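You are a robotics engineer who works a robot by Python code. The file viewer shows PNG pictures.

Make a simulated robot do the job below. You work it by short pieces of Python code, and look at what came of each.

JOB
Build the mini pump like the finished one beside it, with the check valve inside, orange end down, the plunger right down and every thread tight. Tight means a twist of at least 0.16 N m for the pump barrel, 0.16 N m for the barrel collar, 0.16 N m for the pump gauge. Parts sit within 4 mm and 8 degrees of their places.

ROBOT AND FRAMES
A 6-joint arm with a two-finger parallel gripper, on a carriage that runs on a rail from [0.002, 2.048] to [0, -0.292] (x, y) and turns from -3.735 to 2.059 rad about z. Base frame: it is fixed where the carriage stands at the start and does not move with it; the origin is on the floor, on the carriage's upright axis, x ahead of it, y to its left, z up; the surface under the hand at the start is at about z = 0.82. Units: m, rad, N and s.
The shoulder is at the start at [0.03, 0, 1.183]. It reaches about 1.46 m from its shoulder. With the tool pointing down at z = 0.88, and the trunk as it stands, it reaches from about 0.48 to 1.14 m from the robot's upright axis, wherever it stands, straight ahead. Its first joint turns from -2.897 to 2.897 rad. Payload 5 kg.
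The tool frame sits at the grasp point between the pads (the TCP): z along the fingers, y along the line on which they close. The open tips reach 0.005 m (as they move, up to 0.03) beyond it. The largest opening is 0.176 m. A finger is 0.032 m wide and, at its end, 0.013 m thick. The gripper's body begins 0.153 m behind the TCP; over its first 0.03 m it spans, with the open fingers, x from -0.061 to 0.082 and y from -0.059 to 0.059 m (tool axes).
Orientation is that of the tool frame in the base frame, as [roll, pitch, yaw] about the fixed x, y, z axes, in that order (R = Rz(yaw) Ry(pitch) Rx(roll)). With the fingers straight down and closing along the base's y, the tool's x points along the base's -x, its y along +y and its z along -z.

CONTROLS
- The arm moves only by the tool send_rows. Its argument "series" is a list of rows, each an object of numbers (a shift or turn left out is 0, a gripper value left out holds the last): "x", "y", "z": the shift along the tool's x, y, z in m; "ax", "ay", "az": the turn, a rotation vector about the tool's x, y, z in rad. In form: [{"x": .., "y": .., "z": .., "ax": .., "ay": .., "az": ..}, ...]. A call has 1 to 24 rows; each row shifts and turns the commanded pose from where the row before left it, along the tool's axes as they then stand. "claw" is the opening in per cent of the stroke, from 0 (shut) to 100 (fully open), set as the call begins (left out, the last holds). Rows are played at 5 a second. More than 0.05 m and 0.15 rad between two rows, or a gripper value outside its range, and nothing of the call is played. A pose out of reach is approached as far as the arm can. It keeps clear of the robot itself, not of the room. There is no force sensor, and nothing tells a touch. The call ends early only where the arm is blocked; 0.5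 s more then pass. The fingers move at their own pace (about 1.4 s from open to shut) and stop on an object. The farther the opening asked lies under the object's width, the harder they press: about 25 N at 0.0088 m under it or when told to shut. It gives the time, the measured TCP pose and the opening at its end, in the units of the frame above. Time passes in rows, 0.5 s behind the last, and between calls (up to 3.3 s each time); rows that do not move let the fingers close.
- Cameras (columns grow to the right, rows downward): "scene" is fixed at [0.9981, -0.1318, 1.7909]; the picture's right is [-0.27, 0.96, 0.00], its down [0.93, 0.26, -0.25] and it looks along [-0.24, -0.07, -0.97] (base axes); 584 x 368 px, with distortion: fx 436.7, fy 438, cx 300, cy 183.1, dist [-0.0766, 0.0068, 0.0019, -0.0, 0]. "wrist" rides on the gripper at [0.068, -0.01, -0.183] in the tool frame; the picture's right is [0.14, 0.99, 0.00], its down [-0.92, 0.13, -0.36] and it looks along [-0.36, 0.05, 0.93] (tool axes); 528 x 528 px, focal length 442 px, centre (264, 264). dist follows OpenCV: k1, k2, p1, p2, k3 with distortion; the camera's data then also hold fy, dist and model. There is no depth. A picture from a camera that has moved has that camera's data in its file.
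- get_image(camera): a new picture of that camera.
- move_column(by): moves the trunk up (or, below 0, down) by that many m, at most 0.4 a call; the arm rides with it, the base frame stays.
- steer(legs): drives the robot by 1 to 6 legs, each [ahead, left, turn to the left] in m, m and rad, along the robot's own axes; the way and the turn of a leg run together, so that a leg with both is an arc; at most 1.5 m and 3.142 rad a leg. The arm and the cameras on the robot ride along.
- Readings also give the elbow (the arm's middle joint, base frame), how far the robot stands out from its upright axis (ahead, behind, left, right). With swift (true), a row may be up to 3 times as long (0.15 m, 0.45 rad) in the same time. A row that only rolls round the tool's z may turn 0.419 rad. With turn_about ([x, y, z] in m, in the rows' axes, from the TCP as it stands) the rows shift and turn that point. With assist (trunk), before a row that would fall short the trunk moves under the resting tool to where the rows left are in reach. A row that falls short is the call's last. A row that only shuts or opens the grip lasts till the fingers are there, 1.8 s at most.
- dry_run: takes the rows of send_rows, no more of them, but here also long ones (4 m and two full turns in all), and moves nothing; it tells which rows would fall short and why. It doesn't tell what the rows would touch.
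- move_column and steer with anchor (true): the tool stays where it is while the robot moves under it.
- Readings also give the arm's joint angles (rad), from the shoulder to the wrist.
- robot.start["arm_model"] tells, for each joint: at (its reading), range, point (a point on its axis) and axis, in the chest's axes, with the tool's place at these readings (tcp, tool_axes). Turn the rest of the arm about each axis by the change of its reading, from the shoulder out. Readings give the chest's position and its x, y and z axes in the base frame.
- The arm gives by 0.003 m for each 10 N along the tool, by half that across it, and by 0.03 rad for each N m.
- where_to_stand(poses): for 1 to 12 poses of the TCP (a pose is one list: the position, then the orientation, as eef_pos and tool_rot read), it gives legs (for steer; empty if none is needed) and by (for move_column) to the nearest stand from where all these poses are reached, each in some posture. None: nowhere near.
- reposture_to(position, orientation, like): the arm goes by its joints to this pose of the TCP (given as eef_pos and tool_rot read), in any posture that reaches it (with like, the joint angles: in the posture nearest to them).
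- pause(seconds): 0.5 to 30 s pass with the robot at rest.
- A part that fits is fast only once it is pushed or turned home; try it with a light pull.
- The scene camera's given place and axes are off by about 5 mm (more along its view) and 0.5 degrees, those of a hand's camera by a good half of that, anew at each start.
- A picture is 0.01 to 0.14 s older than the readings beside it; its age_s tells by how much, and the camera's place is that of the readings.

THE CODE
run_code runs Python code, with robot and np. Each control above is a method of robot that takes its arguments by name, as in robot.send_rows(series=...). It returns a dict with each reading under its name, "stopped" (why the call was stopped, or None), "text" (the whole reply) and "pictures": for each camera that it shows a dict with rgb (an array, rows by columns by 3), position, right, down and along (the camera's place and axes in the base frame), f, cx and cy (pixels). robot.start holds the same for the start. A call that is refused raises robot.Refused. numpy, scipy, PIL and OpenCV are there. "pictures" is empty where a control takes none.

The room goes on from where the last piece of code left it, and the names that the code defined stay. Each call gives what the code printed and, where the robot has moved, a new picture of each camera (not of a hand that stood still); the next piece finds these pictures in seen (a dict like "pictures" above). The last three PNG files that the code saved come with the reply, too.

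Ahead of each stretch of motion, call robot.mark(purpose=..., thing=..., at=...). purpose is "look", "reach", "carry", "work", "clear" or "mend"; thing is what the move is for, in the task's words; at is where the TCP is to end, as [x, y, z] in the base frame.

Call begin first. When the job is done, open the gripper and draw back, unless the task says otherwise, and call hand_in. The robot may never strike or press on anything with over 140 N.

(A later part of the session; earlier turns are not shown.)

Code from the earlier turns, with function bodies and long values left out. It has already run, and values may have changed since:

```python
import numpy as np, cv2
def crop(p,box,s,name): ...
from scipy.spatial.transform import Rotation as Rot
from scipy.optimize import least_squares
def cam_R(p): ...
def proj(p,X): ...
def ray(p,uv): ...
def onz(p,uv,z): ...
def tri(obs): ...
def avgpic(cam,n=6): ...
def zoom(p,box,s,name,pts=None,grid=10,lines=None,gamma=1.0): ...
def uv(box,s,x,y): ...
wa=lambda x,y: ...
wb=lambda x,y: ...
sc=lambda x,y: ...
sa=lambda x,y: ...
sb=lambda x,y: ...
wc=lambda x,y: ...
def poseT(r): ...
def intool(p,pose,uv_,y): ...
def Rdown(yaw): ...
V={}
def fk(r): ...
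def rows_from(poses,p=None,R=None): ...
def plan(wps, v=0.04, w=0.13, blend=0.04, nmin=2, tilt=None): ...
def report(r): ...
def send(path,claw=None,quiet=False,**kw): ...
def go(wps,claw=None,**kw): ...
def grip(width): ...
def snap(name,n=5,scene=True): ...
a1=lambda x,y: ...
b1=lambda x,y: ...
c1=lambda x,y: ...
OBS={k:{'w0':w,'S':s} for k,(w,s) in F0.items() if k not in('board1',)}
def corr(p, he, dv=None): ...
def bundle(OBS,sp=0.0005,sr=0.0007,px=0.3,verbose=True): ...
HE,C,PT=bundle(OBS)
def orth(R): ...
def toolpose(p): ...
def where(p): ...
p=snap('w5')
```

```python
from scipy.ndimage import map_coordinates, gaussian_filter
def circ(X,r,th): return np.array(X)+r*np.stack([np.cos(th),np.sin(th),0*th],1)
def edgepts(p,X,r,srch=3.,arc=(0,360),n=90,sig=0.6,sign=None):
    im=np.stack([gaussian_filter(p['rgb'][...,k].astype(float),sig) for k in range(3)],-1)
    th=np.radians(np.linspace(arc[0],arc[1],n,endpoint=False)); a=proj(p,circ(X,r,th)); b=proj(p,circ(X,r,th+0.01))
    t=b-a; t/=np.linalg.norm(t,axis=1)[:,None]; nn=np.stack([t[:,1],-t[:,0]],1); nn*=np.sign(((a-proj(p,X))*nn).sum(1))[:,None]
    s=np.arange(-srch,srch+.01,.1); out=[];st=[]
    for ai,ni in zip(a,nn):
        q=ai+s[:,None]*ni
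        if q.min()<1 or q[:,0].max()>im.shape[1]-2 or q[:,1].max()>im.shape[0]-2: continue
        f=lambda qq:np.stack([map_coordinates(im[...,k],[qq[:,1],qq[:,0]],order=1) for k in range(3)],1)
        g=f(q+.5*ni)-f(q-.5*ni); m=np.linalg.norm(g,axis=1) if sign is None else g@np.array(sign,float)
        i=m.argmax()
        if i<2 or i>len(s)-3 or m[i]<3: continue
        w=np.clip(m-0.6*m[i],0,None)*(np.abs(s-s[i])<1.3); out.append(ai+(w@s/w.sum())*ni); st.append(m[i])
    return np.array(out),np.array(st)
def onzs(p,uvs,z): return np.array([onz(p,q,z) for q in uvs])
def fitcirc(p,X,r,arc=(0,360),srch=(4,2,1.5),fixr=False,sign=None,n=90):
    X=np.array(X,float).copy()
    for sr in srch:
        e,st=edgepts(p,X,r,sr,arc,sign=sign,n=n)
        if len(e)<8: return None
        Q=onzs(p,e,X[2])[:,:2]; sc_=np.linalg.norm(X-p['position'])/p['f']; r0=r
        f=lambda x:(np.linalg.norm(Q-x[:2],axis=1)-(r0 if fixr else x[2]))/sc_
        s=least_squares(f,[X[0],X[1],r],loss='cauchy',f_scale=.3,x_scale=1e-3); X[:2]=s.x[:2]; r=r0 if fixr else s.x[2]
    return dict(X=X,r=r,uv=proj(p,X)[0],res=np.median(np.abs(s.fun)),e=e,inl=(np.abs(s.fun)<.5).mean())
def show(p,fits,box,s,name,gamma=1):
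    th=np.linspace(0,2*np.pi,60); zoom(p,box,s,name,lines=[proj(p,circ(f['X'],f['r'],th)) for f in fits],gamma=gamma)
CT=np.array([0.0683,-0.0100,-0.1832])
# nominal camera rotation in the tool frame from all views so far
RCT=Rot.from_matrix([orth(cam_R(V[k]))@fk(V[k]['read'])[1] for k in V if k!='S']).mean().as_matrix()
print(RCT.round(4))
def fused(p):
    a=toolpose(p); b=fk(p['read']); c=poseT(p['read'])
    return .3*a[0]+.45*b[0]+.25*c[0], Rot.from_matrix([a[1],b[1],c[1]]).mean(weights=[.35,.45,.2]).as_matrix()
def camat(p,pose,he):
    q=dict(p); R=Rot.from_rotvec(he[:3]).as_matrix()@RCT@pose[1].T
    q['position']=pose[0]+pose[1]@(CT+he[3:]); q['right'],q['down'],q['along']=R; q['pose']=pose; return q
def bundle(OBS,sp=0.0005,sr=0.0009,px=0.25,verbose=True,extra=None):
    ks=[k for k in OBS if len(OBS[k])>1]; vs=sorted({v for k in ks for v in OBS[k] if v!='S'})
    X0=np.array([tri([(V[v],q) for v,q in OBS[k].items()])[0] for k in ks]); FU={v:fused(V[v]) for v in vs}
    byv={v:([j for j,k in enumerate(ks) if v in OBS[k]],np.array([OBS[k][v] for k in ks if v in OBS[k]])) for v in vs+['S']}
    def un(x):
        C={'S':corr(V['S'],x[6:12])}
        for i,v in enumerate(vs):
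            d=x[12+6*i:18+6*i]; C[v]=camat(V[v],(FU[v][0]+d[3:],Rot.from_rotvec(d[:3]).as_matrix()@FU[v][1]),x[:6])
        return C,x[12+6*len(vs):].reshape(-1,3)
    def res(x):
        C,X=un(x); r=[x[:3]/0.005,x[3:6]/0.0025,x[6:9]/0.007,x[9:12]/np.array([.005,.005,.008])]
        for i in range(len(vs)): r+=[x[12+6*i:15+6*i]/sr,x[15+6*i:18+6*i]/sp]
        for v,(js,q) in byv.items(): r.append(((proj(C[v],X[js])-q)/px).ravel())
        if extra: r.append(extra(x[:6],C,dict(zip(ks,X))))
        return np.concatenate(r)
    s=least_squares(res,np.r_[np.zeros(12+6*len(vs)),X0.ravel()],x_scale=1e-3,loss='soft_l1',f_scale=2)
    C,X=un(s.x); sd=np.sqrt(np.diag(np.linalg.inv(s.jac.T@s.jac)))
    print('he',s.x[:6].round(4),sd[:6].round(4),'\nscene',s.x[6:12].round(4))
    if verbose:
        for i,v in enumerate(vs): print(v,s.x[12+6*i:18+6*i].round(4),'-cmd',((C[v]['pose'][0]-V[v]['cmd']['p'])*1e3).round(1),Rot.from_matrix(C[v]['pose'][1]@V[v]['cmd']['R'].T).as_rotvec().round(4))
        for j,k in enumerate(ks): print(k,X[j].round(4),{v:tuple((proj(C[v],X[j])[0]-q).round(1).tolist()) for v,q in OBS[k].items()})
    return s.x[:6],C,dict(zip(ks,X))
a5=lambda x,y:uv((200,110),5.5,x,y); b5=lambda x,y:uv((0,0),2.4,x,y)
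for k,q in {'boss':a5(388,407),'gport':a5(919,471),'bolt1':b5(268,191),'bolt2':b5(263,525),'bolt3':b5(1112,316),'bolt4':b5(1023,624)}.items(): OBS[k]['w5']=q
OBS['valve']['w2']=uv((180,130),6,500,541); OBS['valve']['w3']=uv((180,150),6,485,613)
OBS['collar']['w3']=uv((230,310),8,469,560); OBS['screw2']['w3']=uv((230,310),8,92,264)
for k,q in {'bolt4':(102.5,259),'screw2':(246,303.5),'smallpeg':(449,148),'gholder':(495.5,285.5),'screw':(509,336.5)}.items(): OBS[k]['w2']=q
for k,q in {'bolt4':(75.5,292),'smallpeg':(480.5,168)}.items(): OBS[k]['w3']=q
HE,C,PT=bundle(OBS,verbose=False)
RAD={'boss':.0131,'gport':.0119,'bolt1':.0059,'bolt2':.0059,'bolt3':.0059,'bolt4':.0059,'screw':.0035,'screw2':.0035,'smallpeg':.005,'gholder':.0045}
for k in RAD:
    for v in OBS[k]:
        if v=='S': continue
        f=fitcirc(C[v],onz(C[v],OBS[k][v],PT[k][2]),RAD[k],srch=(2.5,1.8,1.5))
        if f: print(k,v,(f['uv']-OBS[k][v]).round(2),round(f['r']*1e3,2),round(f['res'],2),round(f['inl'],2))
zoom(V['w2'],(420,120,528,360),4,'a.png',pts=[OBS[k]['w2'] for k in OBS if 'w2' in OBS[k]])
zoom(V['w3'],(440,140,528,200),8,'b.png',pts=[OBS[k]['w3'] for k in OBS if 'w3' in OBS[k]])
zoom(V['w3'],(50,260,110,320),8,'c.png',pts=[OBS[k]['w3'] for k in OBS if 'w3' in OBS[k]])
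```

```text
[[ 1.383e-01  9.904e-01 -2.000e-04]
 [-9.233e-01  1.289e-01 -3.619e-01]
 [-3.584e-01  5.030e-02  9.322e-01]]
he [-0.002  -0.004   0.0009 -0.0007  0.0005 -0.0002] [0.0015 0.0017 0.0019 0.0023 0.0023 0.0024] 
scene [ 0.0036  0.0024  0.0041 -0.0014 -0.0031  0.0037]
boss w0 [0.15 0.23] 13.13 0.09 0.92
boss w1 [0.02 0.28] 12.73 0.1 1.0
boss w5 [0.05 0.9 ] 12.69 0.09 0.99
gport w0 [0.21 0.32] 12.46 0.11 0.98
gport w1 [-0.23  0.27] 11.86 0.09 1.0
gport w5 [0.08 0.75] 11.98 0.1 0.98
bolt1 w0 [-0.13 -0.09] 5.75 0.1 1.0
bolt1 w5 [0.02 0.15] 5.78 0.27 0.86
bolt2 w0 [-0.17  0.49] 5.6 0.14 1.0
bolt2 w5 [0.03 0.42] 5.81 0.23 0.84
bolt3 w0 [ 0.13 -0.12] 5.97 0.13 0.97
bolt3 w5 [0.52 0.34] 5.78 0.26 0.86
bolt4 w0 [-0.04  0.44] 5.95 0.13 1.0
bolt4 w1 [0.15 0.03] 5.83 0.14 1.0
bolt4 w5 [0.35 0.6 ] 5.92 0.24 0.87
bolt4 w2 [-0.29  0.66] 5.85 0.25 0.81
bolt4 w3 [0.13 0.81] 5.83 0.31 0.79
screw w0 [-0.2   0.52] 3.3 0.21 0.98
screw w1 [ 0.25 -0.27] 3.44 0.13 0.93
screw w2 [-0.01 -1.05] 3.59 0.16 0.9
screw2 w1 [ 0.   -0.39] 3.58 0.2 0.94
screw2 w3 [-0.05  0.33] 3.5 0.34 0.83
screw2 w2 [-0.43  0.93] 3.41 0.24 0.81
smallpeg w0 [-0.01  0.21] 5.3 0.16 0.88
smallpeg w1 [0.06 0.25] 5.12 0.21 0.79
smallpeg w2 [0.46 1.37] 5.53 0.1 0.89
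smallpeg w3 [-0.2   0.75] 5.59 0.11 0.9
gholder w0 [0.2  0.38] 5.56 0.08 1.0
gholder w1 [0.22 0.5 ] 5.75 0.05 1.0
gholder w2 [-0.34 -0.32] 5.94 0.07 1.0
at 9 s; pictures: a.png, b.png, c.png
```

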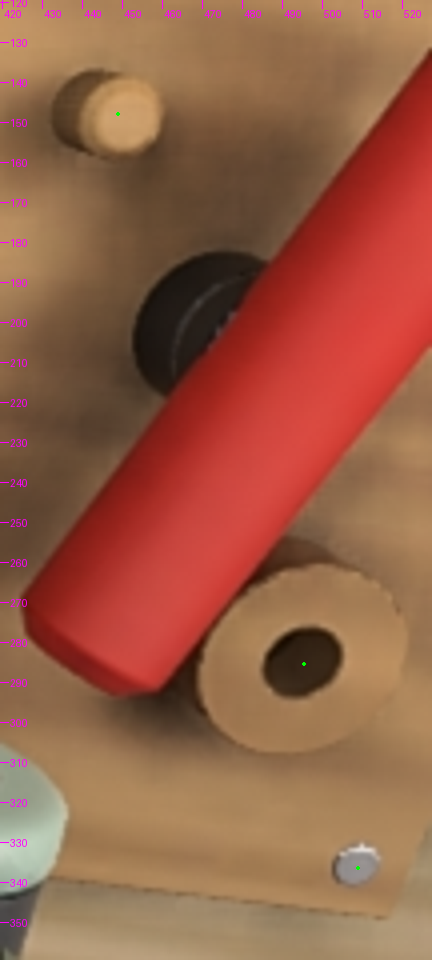

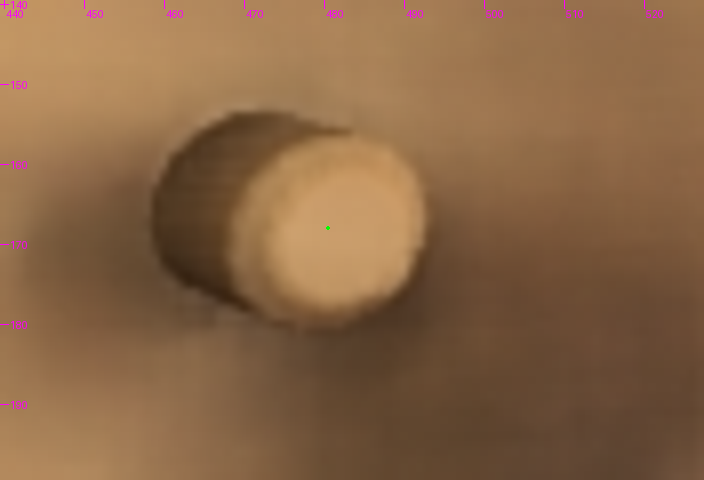

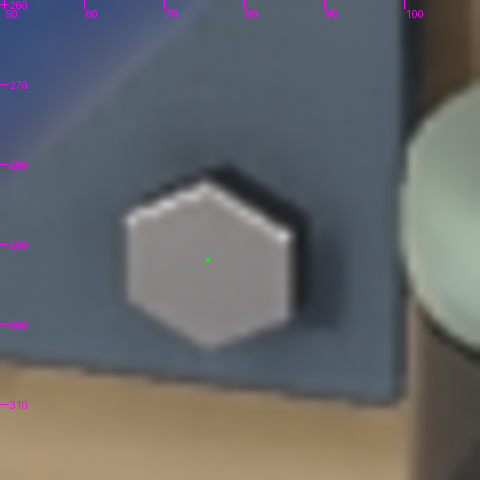

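```python
RAD.update(boss=.0127,gholder=.0058); 
def refit(keys,views=None):
    for k in keys:
        for v in OBS[k]:
            if v=='S' or (views and v not in views): continue
            f=fitcirc(C[v],onz(C[v],OBS[k][v],PT[k][2]),RAD[k],srch=(2.5,1.8,1.5))
            if f and f['inl']>.7: OBS[k][v]=tuple(f['uv'])
refit([k for k in RAD if k!='smallpeg'])
for k in ['bc1','bc2','bc3','bc4','ref1','ref2','smallpeg']: OBS.pop(k,None)
fv={}
for v in ['w1','w2','w3']:
    f=fitcirc(C[v],onz(C[v],OBS['valve'][v],PT['valve'][2]),.0066,arc=(-110,110),srch=(2,1.5)); print(v,f['uv']-OBS['valve'][v],f['r'],f['inl']); 
HE,C,PT=bundle(OBS)
q=C['w5']
f1=fitcirc(q,PT['boss'],.0127); f2=fitcirc(q,PT['boss'],.0075,srch=(2,1.5)); f3=fitcirc(q,PT['gport'],.012); f4=fitcirc(q,PT['gport'],.0055,srch=(2,1.5))
for f in (f1,f2,f3,f4): print(f['X'].round(4),round(f['r'],5),f['inl'])
show(q,[f1,f2,f3,f4],(230,140,400,280),7,'a.png',gamma=.6)
def tool_of(q,X): return q['pose'][1].T@(np.array(X)-q['pose'][0])
print('valve top in tool at w3',tool_of(C['w3'],PT['valve']))
```

```text
w1 [-0.13043804  0.89817486] 0.006408940004324375 0.8539325842696629
w2 [-0.19621337  0.09785828] 0.0066067294057468055 0.9879518072289156
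w3 [-0.3302105   0.47413612] 0.006736592135008119 0.7954545454545454
he [-0.0016 -0.0045  0.0006 -0.0004  0.0004 -0.0002] [0.0015 0.0017 0.0019 0.0023 0.0023 0.0024] 
scene [ 0.0021  0.0027  0.0047 -0.001  -0.0018  0.0033]
w0 [-0.0003 -0.0001  0.0007 -0.0001 -0.      0.0001] -cmd [ 0.1 -0.2  0.3] [-0.0003 -0.0002  0.0002]
w1 [ 0.0002  0.0001  0.0001 -0.      0.0004 -0.0001] -cmd [-2.9 -1.5  0.8] [-0.0002  0.0003 -0.0027]
w2 [ 0.0006 -0.     -0.0009  0.0002 -0.0001 -0.    ] -cmd [ 0.5 -0.3 -0.5] [ 0.0021 -0.0023 -0.0029]
w3 [-0.0003 -0.0001  0.0002  0.     -0.0002  0.0003] -cmd [-0.7  0.8 -1. ] [ 0.0015 -0.0027 -0.0018]
w5 [-0.      0.0002 -0.     -0.0002 -0.0001 -0.0002] -cmd [-0.5  0.3 -0.8] [ 0.0029  0.0001 -0.0015]
bolt1 [ 0.9184 -0.4336  0.8326] {'w0': (-0.0, -0.0), 'S': (0.1, -0.0), 'w5': (-0.0, 0.0)}
bolt2 [ 1.0045 -0.4336  0.8325] {'w0': (0.1, 0.1), 'S': (-0.2, 0.1), 'w5': (0.0, -0.1)}
bolt3 [ 0.9182 -0.2171  0.8329] {'w0': (-0.2, -0.0), 'S': (0.1, 0.1), 'w5': (0.0, -0.0)}
bolt4 [ 1.0042 -0.2171  0.8328] {'w0': (0.1, -0.0), 'S': (0.0, 0.1), 'w1': (0.2, -0.1), 'w5': (-0.0, -0.1), 'w2': (0.1, 0.1), 'w3': (-0.1, 0.0)}
boss [ 0.9614 -0.3327  0.8643] {'w0': (-0.0, 0.0), 'S': (-0.1, -0.1), 'w1': (0.1, -0.1), 'w5': (-0.0, 0.0)}
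gport [ 0.9614 -0.2746  0.8587] {'w0': (0.0, -0.0), 'S': (0.0, 0.1), 'w1': (-0.0, -0.1), 'w5': (-0.0, 0.1)}
gauge [ 0.7934 -0.1121  0.8684] {'w0': (-0.1, 0.0), 'S': (0.1, -0.0)}
peg [ 0.8311 -0.0976  0.8697] {'w0': (0.1, -0.0), 'S': (0.1, 0.1), 'w1': (-0.1, -0.0)}
holder [ 0.8312 -0.0327  0.8546] {'w0': (-0.1, 0.0), 'S': (0.0, 0.1), 'w1': (0.1, -0.0)}
rodtop [ 0.8313 -0.0325  1.0494] {'w0': (0.0, -0.0), 'S': (-0.1, 0.0)}
gholder [0.9812 0.0273 0.8501] {'w0': (-0.1, -0.0), 'S': (0.1, 0.0), 'w1': (0.1, -0.2), 'w2': (-0.0, 0.1)}
screw [1.0204 0.0568 0.8375] {'w0': (0.3, -0.5), 'S': (-0.1, -0.1), 'w1': (-0.2, -0.1), 'w2': (0.0, 0.3)}
valve [ 0.9563 -0.1203  0.8608] {'w0': (0.2, -0.0), 'S': (-0.2, 0.1), 'w1': (0.0, -0.0), 'w2': (-0.1, -0.1), 'w3': (0.0, 0.0)}
collar [ 1.0279 -0.0953  0.8567] {'w0': (-0.3, 0.6), 'S': (-0.0, -0.3), 'w1': (-0.1, 0.3), 'w3': (0.2, -0.3)}
barreltop [ 0.9048 -0.1676  1.013 ] {'w0': (-0.0, 0.0), 'S': (0.0, -0.1), 'w1': (0.0, 0.0)}
screw2 [ 1.0203 -0.1227  0.8383] {'w1': (0.1, 0.5), 'S': (0.0, -0.1), 'w3': (-0.0, 0.2), 'w2': (0.0, -0.5)}
[ 0.9614 -0.3327  0.8643] 0.01271 0.9888888888888889
[ 0.961  -0.3326  0.8643] 0.00769 0.9333333333333333
[ 0.9613 -0.2747  0.8587] 0.01198 0.9777777777777777
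[ 0.961  -0.2749  0.8587] 0.00561 0.9325842696629213
valve top in tool at w3 [-0.00077897 -0.00076892  0.01167256]
at 9 s; pictures: a.png
```

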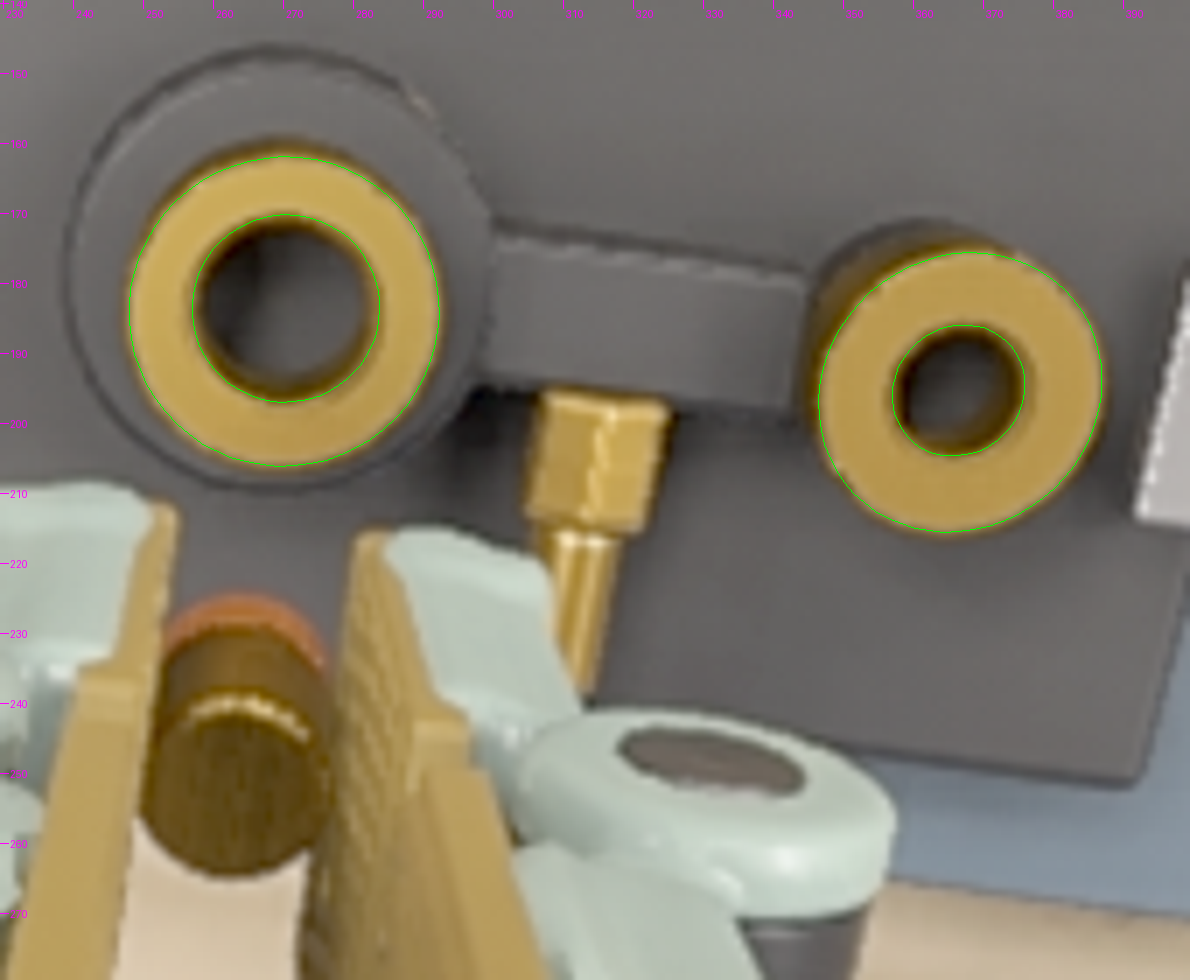

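```python
def world(q,x): return q['pose'][0]+q['pose'][1]@np.array(x)
q=C['w3']
for L in (0.024,0.026,0.028,0.030):
    f=fitcirc(q,PT['valve']-[0,0,L],.0066,arc=(120,240),fixr=True,srch=(2,1.5),n=30); print(L,(f['X']-PT['valve']).round(4))
q=C['w5']; top=world(q,[-0.0008,0.0005,0.0117])
f=fitcirc(q,top,.0067,arc=(-60,60),fixr=True,srch=(2,1.5),n=30); print('top',tool_of(q,f['X']).round(4)); 
g=fitcirc(q,top-[0,0,.027],.0066,arc=(120,240),fixr=True,srch=(2,1.5),n=30); print('bot',tool_of(q,g['X']).round(4))
show(q,[f,g],(235,210,295,280),12,'a.png',gamma=.6)
def locate(name,keys,guess=None,srch=(5,3,1.8,1.5),addobs=True,verbose=True):
    p=V[name]; fu=fused(p); q=camat(p,fu,HE); ob={}
    for it in range(2):
        ob={}
        for k in keys:
            u=proj(q,PT[k])[0]
            if not(8<u[0]<520 and 8<u[1]<520): continue
            f=fitcirc(q,PT[k],RAD[k],srch=srch if it==0 else (2,1.5),fixr=(it==0))
            if f and f['inl']>.6 and abs(f['r']-RAD[k])<.0005: ob[k]=f['uv']
        mk=lambda x:camat(p,(fu[0]+x[3:],Rot.from_rotvec(x[:3]).as_matrix()@fu[1]),HE)
        res=lambda x:np.concatenate([x[:3]/.0009,x[3:]/.0006]+[(proj(mk(x),PT[k])[0]-u)/.2 for k,u in ob.items()])
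        s=least_squares(res,np.zeros(6),x_scale=1e-3,loss='soft_l1',f_scale=2); q=mk(s.x)
    C[name]=q
    if addobs:
        for k,u in ob.items(): OBS[k][name]=tuple(u)
    if verbose: print(name,'tcp',q['pose'][0].round(4),'-cmd',((q['pose'][0]-p['cmd']['p'])*1e3).round(1),'rot',Rot.from_matrix(q['pose'][1]@p['cmd']['R'].T).as_rotvec().round(4),{k:(proj(q,PT[k])[0]-u).round(1).tolist() for k,u in ob.items()})
    return q
BOLTS=['bolt1','bolt2','bolt3','bolt4']
```

```text
0.024 [ 0.0002 -0.0002 -0.024 ]
0.026 [ 0.0007 -0.0001 -0.026 ]
0.028 [ 0.0012 -0.0001 -0.028 ]
Traceback (most recent call last):
  File "code15", line 5, in <module>
    f=fitcirc(q,PT['valve']-[0,0,L],.0066,arc=(120,240),fixr=True,srch=(2,1.5),n=30); print(L,(f['X']-PT['valve']).round(4))
                                                                                               ~^^^^^
TypeError: 'NoneType' object is not subscriptable
at 9 s; pictures: none, as the robot has not moved
```

```python
q=C['w5']; top=world(q,[-0.0008,0.0005,0.0117])
f=fitcirc(q,top,.0067,arc=(-60,60),fixr=True,srch=(2.5,1.5),n=30); print('top',tool_of(q,f['X']).round(4)); 
g=fitcirc(q,top-[0,0,.0235],.0066,arc=(120,240),fixr=True,srch=(2.5,1.5),n=30); print('bot',tool_of(q,g['X']).round(4))
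show(q,[f,g],(235,210,295,280),12,'a.png',gamma=.6)
def locate(name,keys,guess=None,srch=(5,3,1.8,1.5),addobs=True,verbose=True):
    p=V[name]; fu=fused(p); q=camat(p,fu,HE); ob={}
    for it in range(2):
        ob={}
        for k in keys:
            u=proj(q,PT[k])[0]
            if not(8<u[0]<520 and 8<u[1]<520): continue
            f=fitcirc(q,PT[k],RAD[k],srch=srch if it==0 else (2,1.5),fixr=(it==0))
            if f and f['inl']>.6 and abs(f['r']-RAD[k])<.0005: ob[k]=f['uv']
        mk=lambda x:camat(p,(fu[0]+x[3:],Rot.from_rotvec(x[:3]).as_matrix()@fu[1]),HE)
        res=lambda x:np.concatenate([x[:3]/.0009,x[3:]/.0006]+[(proj(mk(x),PT[k])[0]-u)/.2 for k,u in ob.items()])
        s=least_squares(res,np.zeros(6),x_scale=1e-3,loss='soft_l1',f_scale=2); q=mk(s.x)
    C[name]=q
    if addobs:
        for k,u in ob.items(): OBS[k][name]=tuple(u)
    if verbose: print(name,'tcp',q['pose'][0].round(4),'-cmd',((q['pose'][0]-p['cmd']['p'])*1e3).round(1),'rot',Rot.from_matrix(q['pose'][1]@p['cmd']['R'].T).as_rotvec().round(4),{k:(proj(q,PT[k])[0]-u).round(1).tolist() for k,u in ob.items()})
    return q
BOLTS=['bolt1','bolt2','bolt3','bolt4']; RAD.update({k:.0058 for k in BOLTS})
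VB=tool_of(q,g['X']); print(VB)
tgt=PT['boss']+[0,0,0.004]-q['pose'][1]@VB; print(tgt)
```

```text
top [-0.0007  0.0005  0.0117]
bot [-0.0007  0.0009  0.0352]
[-0.00066892  0.0009476   0.03520138]
[ 0.96074232 -0.33371484  0.90350746]
at 9 s; pictures: a.png
```

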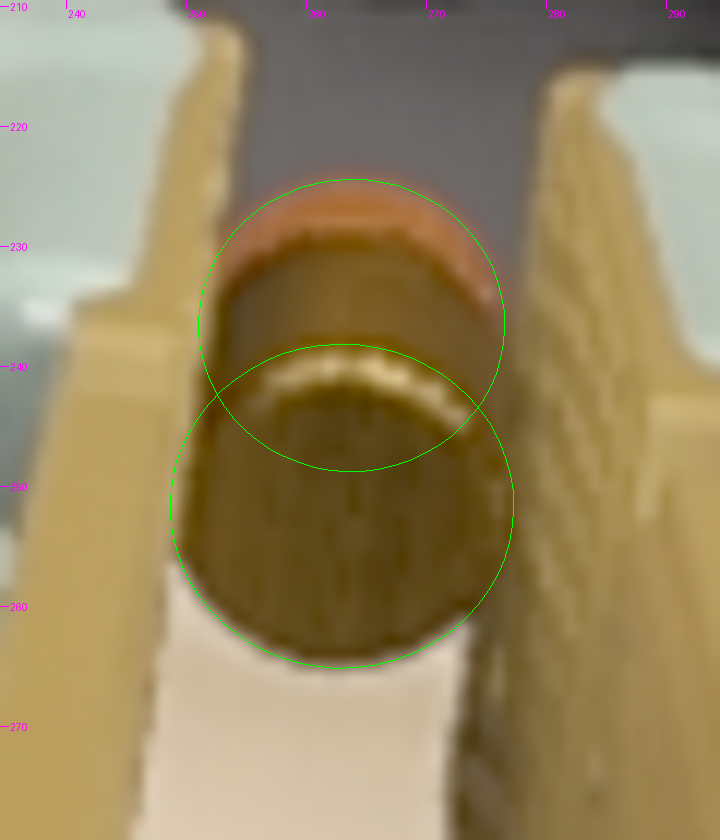

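```python
r=go([(0.9612,-0.3339,0.918,0),(0.9612,-0.3339,0.906,0)],v=0.012,blend=0.008)
p=snap('w6'); q=locate('w6',BOLTS+['gport'])
print('valve bottom - boss',((world(q,VB)-PT['boss'])*1e3).round(1))
show(q,[dict(X=PT['boss'],r=.0127),dict(X=PT['boss'],r=.0076)],(215,190,315,290),10,'a.png',gamma=.6)
```

```text
t 11.1 stop None pos [ 0.96   -0.3337  0.9051] err mm [-1.2  0.2 -0.9] fk-cmd [-0.2 -1.2 -0.7] rot err [ 0.0026  0.001  -0.0026] w 0.0134 q [0.346, 1.035, 0.0, 1.159, 0.002, 0.949, -0.344] chest 1.1833
w6 cam in cmd tool [ 0.0679 -0.0101 -0.1829]
w6 tcp [ 0.961  -0.3344  0.9052] -cmd [-0.2 -0.5 -0.8] rot [ 0.0013  0.001  -0.0017] {'bolt1': [-0.1, 0.1], 'bolt2': [0.0, 0.0], 'bolt3': [0.0, -0.0], 'bolt4': [-0.1, -0.2], 'gport': [0.1, 0.1]}
valve bottom - boss [ 0.3 -0.8  5.7]
at 11 s; pictures: scene, wrist, a.png
```

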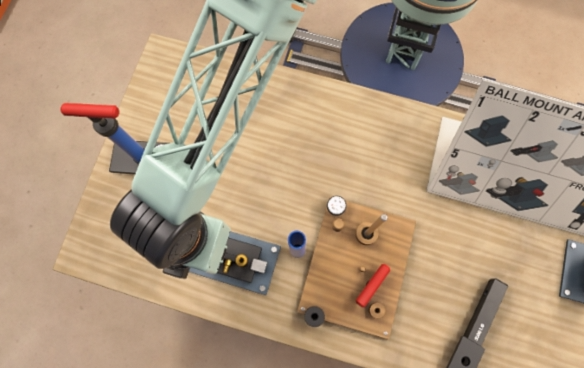

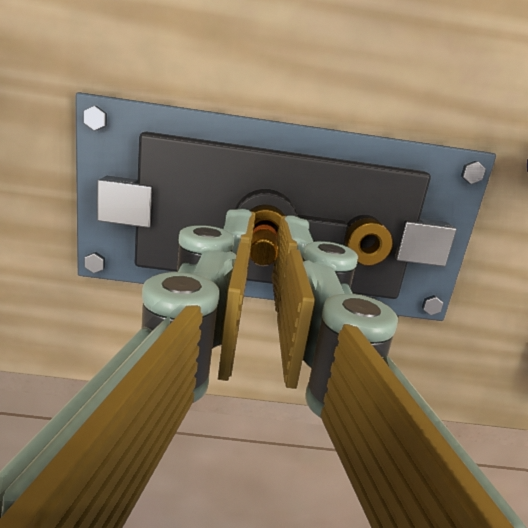

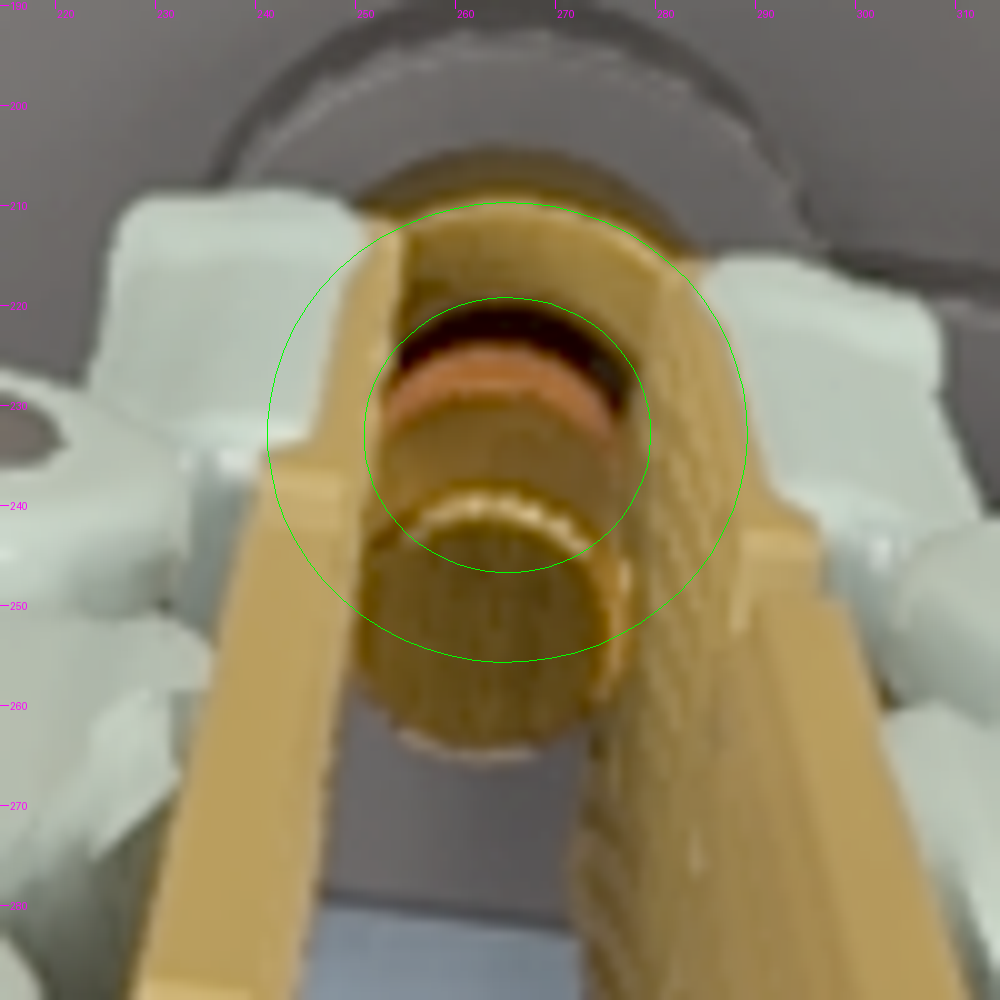

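```python
r=go([(0.9610,-0.3332,0.903,0),(0.9610,-0.3332,0.8925,0)],v=0.004,blend=0.002)
p=snap('w7'); q=locate('w7',BOLTS+['gport'])
print('valve bottom - boss',((world(q,VB)-PT['boss'])*1e3).round(1))
show(q,[dict(X=PT['boss'],r=.0127),dict(X=world(q,[-0.0007,0.0005,0.0117]),r=.0067)],(215,190,315,290),10,'a.png',gamma=.6)
```

```text
t 12.5 stop None pos [ 0.9598 -0.3336  0.893 ] err mm [-1.2 -0.4  0.5] fk-cmd [-0.1 -0.3  1.7] rot err [ 0.0026  0.003  -0.0026] w 0.0134 q [0.344, 1.045, 0.0, 1.162, 0.0, 0.937, -0.342] chest 1.1833
w7 cam in cmd tool [ 0.0674 -0.0102 -0.1836]
w7 tcp [ 0.961  -0.3336  0.8931] -cmd [-0.  -0.4  0.6] rot [ 0.0015  0.0029 -0.0014] {'bolt1': [-0.0, 0.0], 'bolt2': [-0.1, -0.0], 'bolt3': [-0.1, 0.1], 'bolt4': [-0.1, -0.2], 'gport': [0.2, 0.0]}
valve bottom - boss [ 0.1  0.  -6.4]
at 12 s; pictures: scene, wrist, a.png
```

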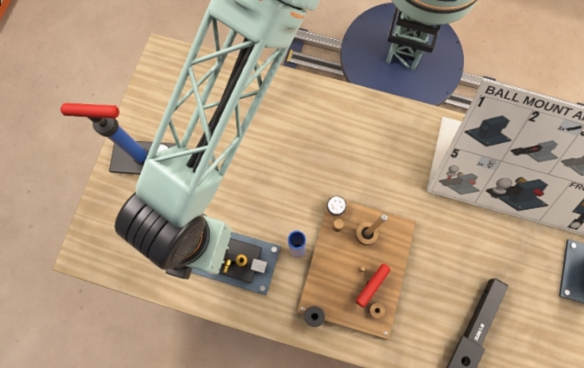

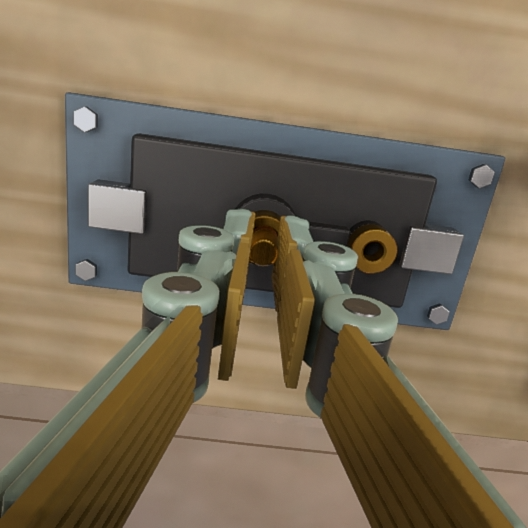

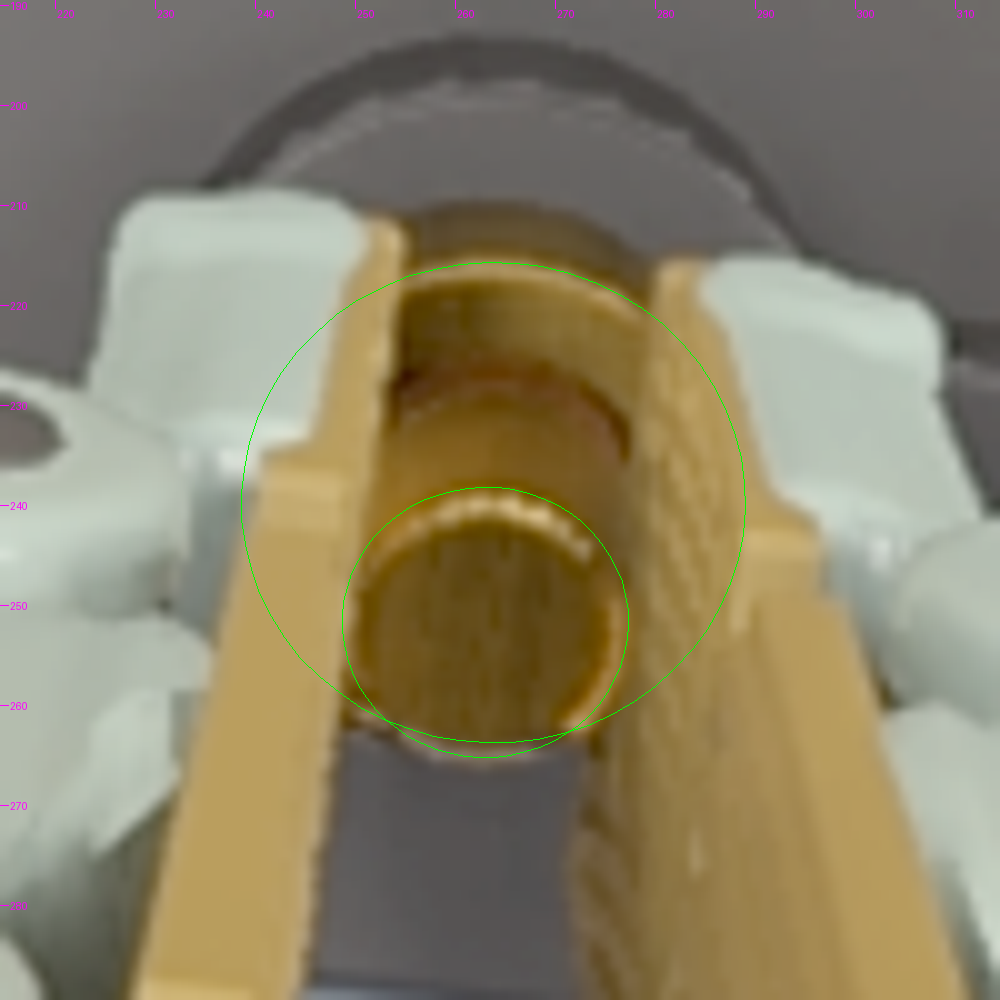

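```python
r=go([(0.9610,-0.3332,0.8895,0)],v=0.003)
robot.mark(purpose='clear',thing='check valve',at=[0.961,-0.3332,0.8895])
r=grip(0.036)
p=snap('w8'); q=locate('w8',BOLTS+['gport'])
show(q,[dict(X=PT['boss'],r=.0127)],(215,190,315,290),10,'a.png',gamma=.6)
```

```text
t 13.2 stop None pos [ 0.9601 -0.3334  0.8878] err mm [-0.9 -0.2 -1.7] fk-cmd [-0.1 -0.3 -0.1] rot err [ 0.0016  0.005  -0.0016] w 0.0134 q [0.344, 1.051, 0.0, 1.159, 0.0, 0.937, -0.342] chest 1.1833
t 13.7 stop None pos [ 0.9617 -0.3327  0.8896] err mm [0.7 0.5 0.1] fk-cmd [0.6 0.  0.7] rot err [ 0.0026  0.001  -0.0016] w 0.0363 q [0.344, 1.049, 0.0, 1.162, 0.002, 0.932, -0.342] chest 1.1833
w8 cam in cmd tool [ 0.067  -0.0101 -0.1833]
w8 tcp [ 0.9617 -0.3331  0.8898] -cmd [0.7 0.1 0.3] rot [ 0.0015  0.0009 -0.0016] {'bolt1': [-0.0, 0.0], 'bolt2': [-0.0, -0.0], 'bolt3': [-0.1, -0.0], 'bolt4': [0.1, -0.3], 'gport': [0.0, 0.3]}
at 14 s; pictures: scene, wrist, a.png
```

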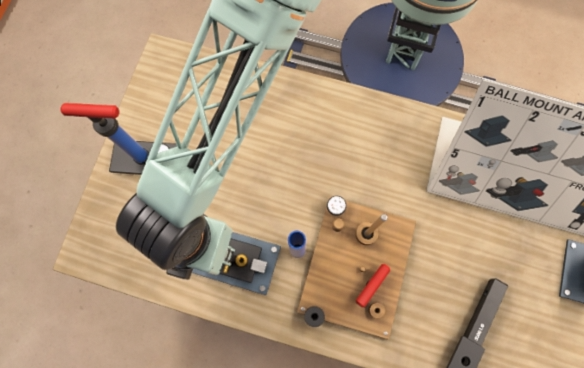

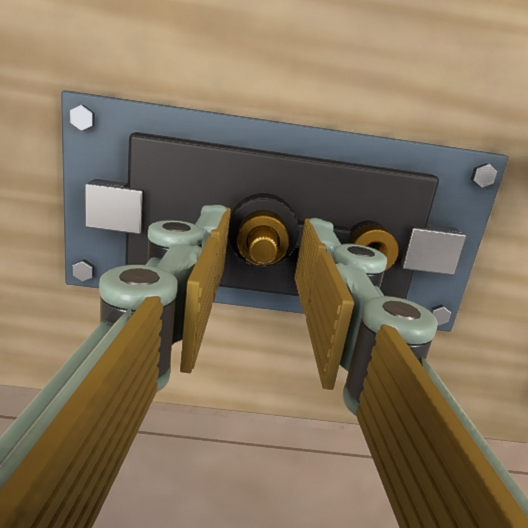

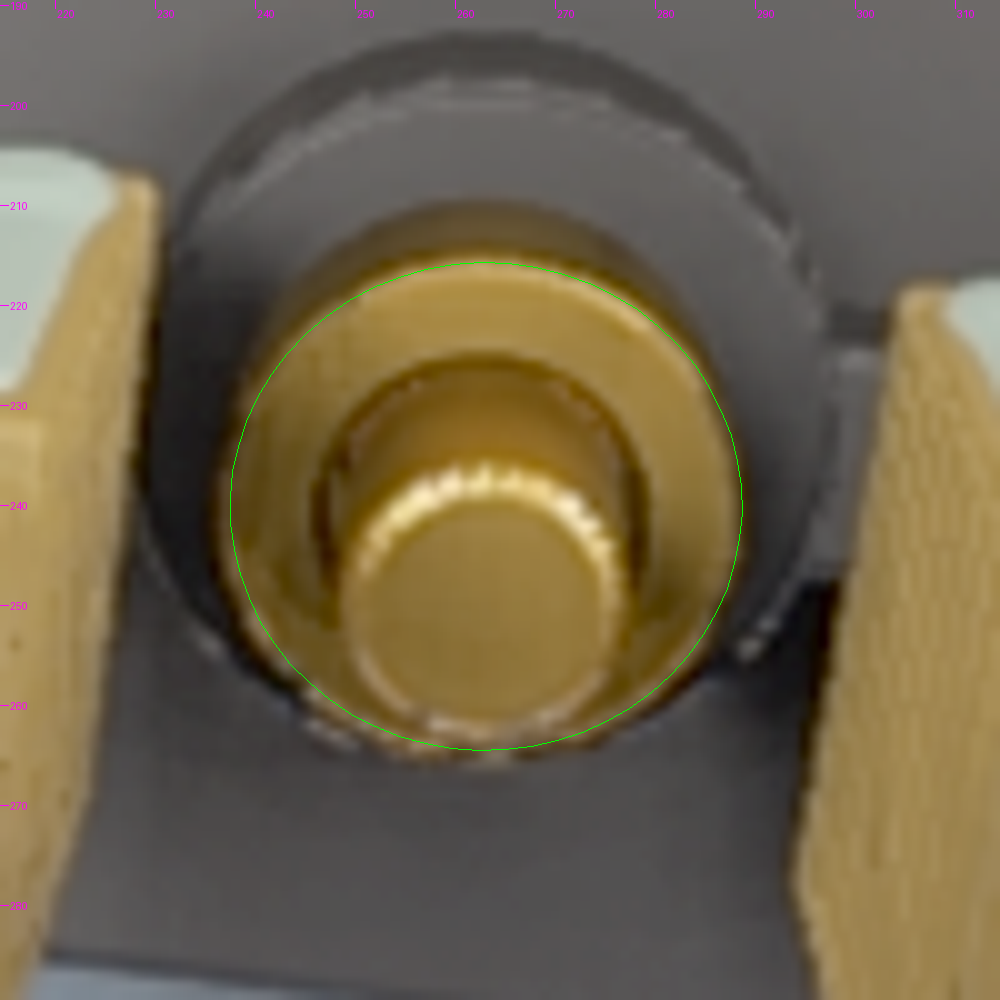

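```python
q=C['w8']
for z in (0.873,0.875,0.877,0.879):
    f=fitcirc(q,[*PT['boss'][:2],z],.0067,srch=(2.5,1.5),fixr=True); print('valve top',z,((f['X']-PT['boss'])*1e3).round(1),f['inl'])
th=np.linspace(0,2*np.pi,60); B=PT['boss']
zoom(C['w5'],(235,140,305,215),14,'a.png',gamma=.45,lines=[proj(C['w5'],circ([B[0],B[1],z],.0070,th)) for z in (0.852,)])
zoom(C['w1'],(15,120,70,172),18,'b.png',gamma=.45,lines=[proj(C['w1'],circ([B[0],B[1],z],.0070,th)) for z in (0.852,)])
zoom(C['w0'],(168,365,205,405),24,'c.png',gamma=.45)
for v in ['w5','w8','w1']:
  for z in (0.848,0.850,0.852,0.854):
    f=fitcirc(C[v],[B[0],B[1],z],.0178,arc=(110,250),srch=(1.5,1.2)); 
    if f: print(v,'black boss',z,((f['X']-B)*1e3).round(1),round(f['r'],4),f['inl'])
```

```text
valve top 0.873 [1.7 0.  8.7] 0.9705882352941176
valve top 0.875 [ 1.2  0.  10.7] 0.8977272727272727
valve top 0.877 [ 0.6 -0.  12.7] 0.8777777777777778
valve top 0.879 [-0.1 -0.1 14.7] 0.8444444444444444
w5 black boss 0.848 [  0.2   0.1 -16.3] 0.0184 0.9186046511627907
w5 black boss 0.85 [ -0.2   0.1 -14.3] 0.0183 0.8764044943820225
w5 black boss 0.852 [ -0.4  -0.  -12.3] 0.0182 0.8809523809523809
w5 black boss 0.854 [ -0.3  -0.1 -10.3] 0.0183 0.9272727272727272
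w8 black boss 0.848 [  0.4   0.1 -16.3] 0.0186 0.9058823529411765
w8 black boss 0.85 [ -0.4  -0.  -14.3] 0.0182 0.9358974358974359
w8 black boss 0.852 [ -0.1   0.  -12.3] 0.0184 0.7727272727272727
w8 black boss 0.854 [ -0.1   0.6 -10.3] 0.0181 0.8260869565217391
w1 black boss 0.848 [  0.9  -0.1 -16.3] 0.0185 0.9753086419753086
w1 black boss 0.85 [  0.6   0.8 -14.3] 0.0184 0.9876543209876543
w1 black boss 0.852 [  0.2   1.6 -12.3] 0.0183 1.0
w1 black boss 0.854 [  5.2   2.9 -10.3] 0.0233 0.8387096774193549
at 14 s; pictures: a.png, b.png, c.png
```

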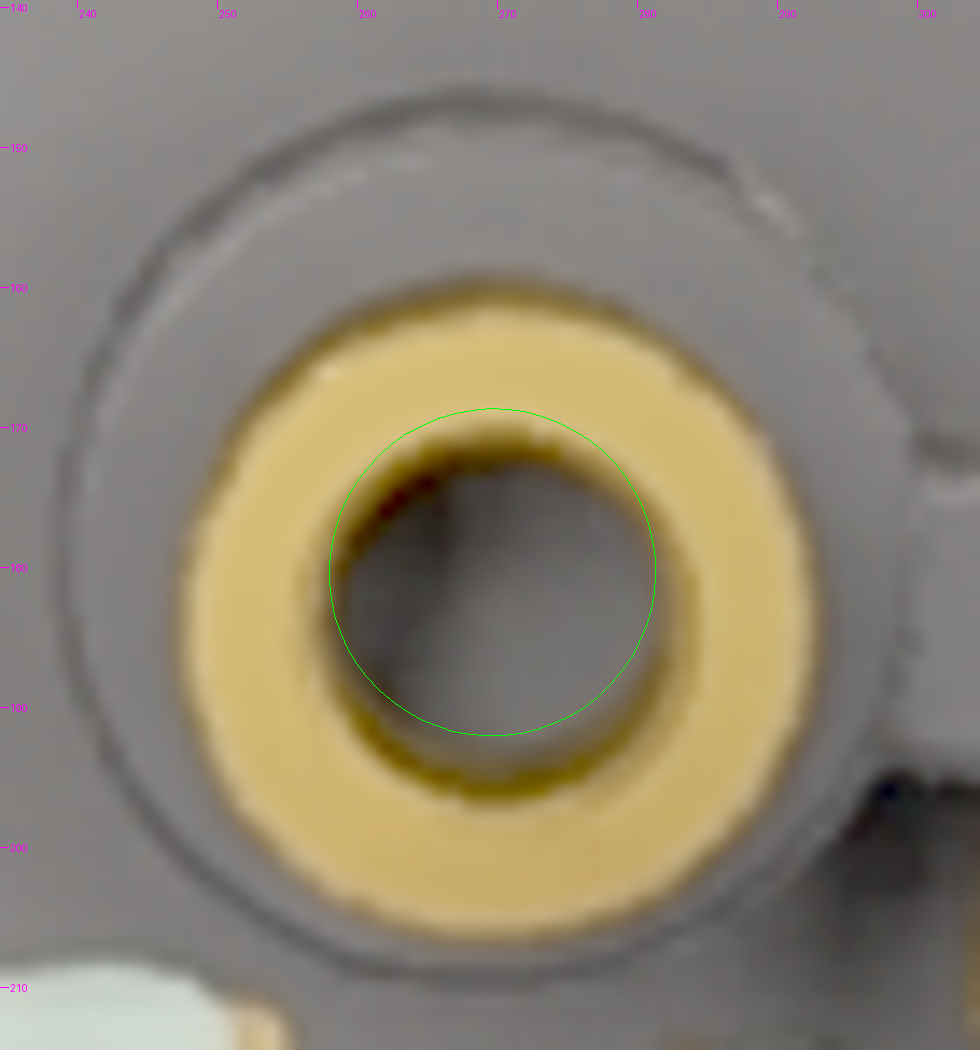

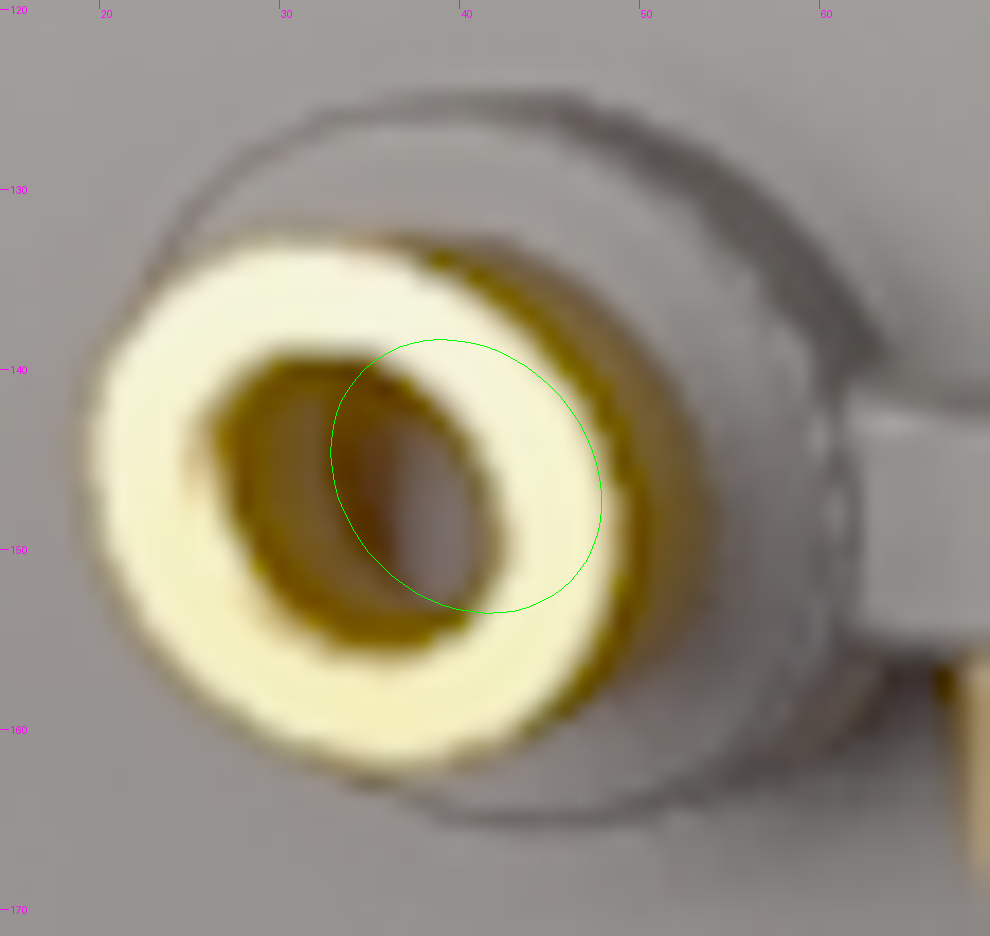

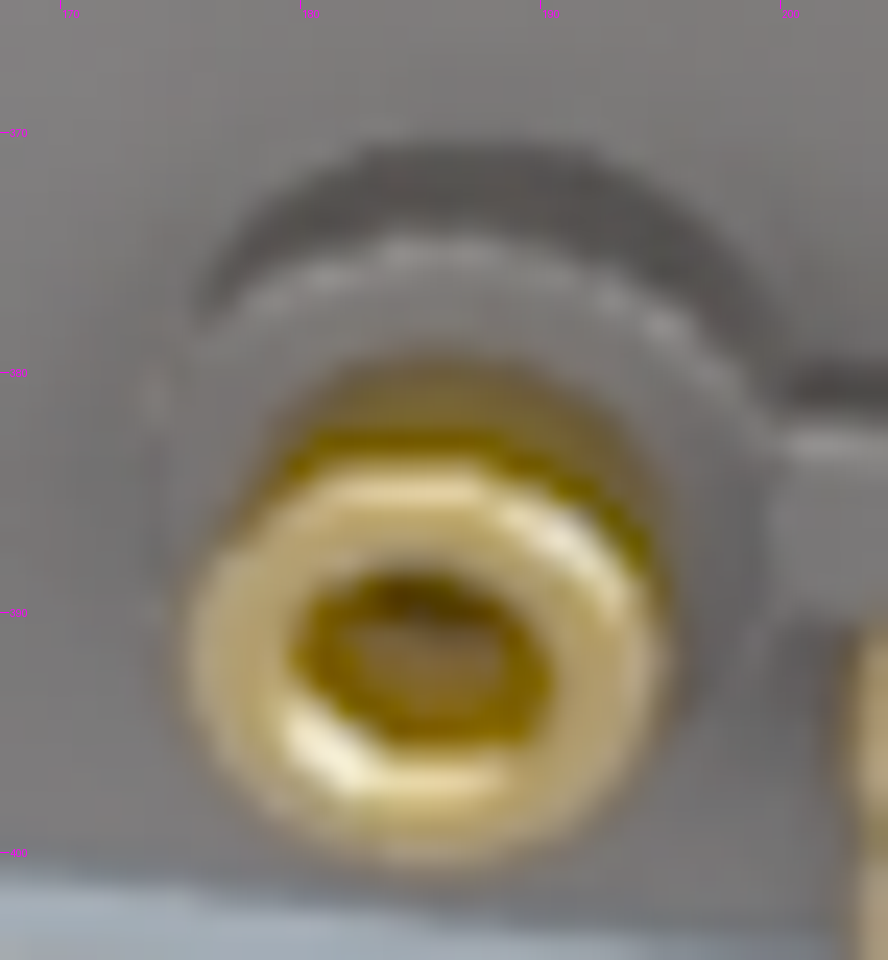

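```python
for v,arc in [('w8',(130,230)),('w7',(150,210)),('w6',(150,210)),('w0',(130,230)),('w1',(70,150))]:
  for z in (0.850,0.852,0.854):
    e,st=edgepts(C[v],[B[0],B[1],z],.0130,1.8,arc,n=30)
    if len(e)>8:
        # height at which each edge ray meets the cylinder r=13 mm
        zs=[]
        for u in e:
            o,d=ray(C[v],u); a=d[:2]@d[:2]; b=2*d[:2]@(o[:2]-B[:2]); c=(o[:2]-B[:2])@(o[:2]-B[:2])-.0130**2; D=b*b-4*a*c
            if D>0: zs.append(o[2]+d[2]*(-b-np.sqrt(D))/(2*a))
        print(v,z,len(e),np.round(np.percentile(zs,[25,50,75]),4))
print('board corner',tri([(C['w1'],a1(443,621)),(C['w2'],(230.5,316.5)),(C['S'],sc(121,885))]))
print('board corner2',tri([(C['w1'],c1(580,1046)),(C['w2'],uv((420,120),4,388,917)),(C['w0'],wb(783,888))]))
print('board corner3',tri([(C['w0'],wb(320,29)),(C['w0'],wb(320,29.01)),(C['S'],sc(348,90))]) )
zoom(C['w3'],(215,320,275,380),14,'a.png',gamma=.7,lines=[proj(C['w3'],circ([*PT['screw2'][:2],z],.0035,th)) for z in (PT['screw2'][2],)])
zoom(C['w0'],(320,380,355,415),24,'b.png',gamma=.7,lines=[proj(C['w0'],circ([*PT['valve'][:2],z],.0066,th)) for z in (0.8608,0.835)])
```

```text
w8 0.85 26 [0.8526 0.8528 0.8534]
w8 0.852 30 [0.8526 0.8529 0.8537]
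w8 0.854 29 [0.8526 0.8529 0.8537]
w7 0.85 29 [0.8526 0.8528 0.8531]
w7 0.852 30 [0.8526 0.8528 0.8532]
w7 0.854 30 [0.8526 0.8529 0.8533]
w6 0.85 30 [0.8528 0.853  0.8533]
w6 0.852 30 [0.8528 0.8532 0.8534]
w6 0.854 30 [0.8528 0.8531 0.8535]
w0 0.85 27 [0.8528 0.8528 0.853 ]
w0 0.852 30 [0.8529 0.853  0.8532]
w0 0.854 30 [0.8529 0.853  0.8532]
w1 0.85 30 [0.8515 0.8523 0.8526]
w1 0.852 30 [0.8515 0.8523 0.8526]
w1 0.854 29 [0.8516 0.8524 0.8527]
board corner (array([ 1.02911625, -0.13178914,  0.84186747]), [array([-0.1, -0.3]), array([-0.7,  0.2]), array([0.2, 0.1])])
board corner2 (array([1.03049255, 0.06715317, 0.83553103]), [array([0.1, 0.1]), array([ 0.5, -0.1]), array([-0.3, -0.1])])
board corner3 (array([ 0.77349086, -0.1314711 ,  0.82920418]), [array([ 0.3, -0.1]), array([ 0.3, -0.1]), array([-0.3,  0.1])])
at 14 s; pictures: a.png, b.png
```

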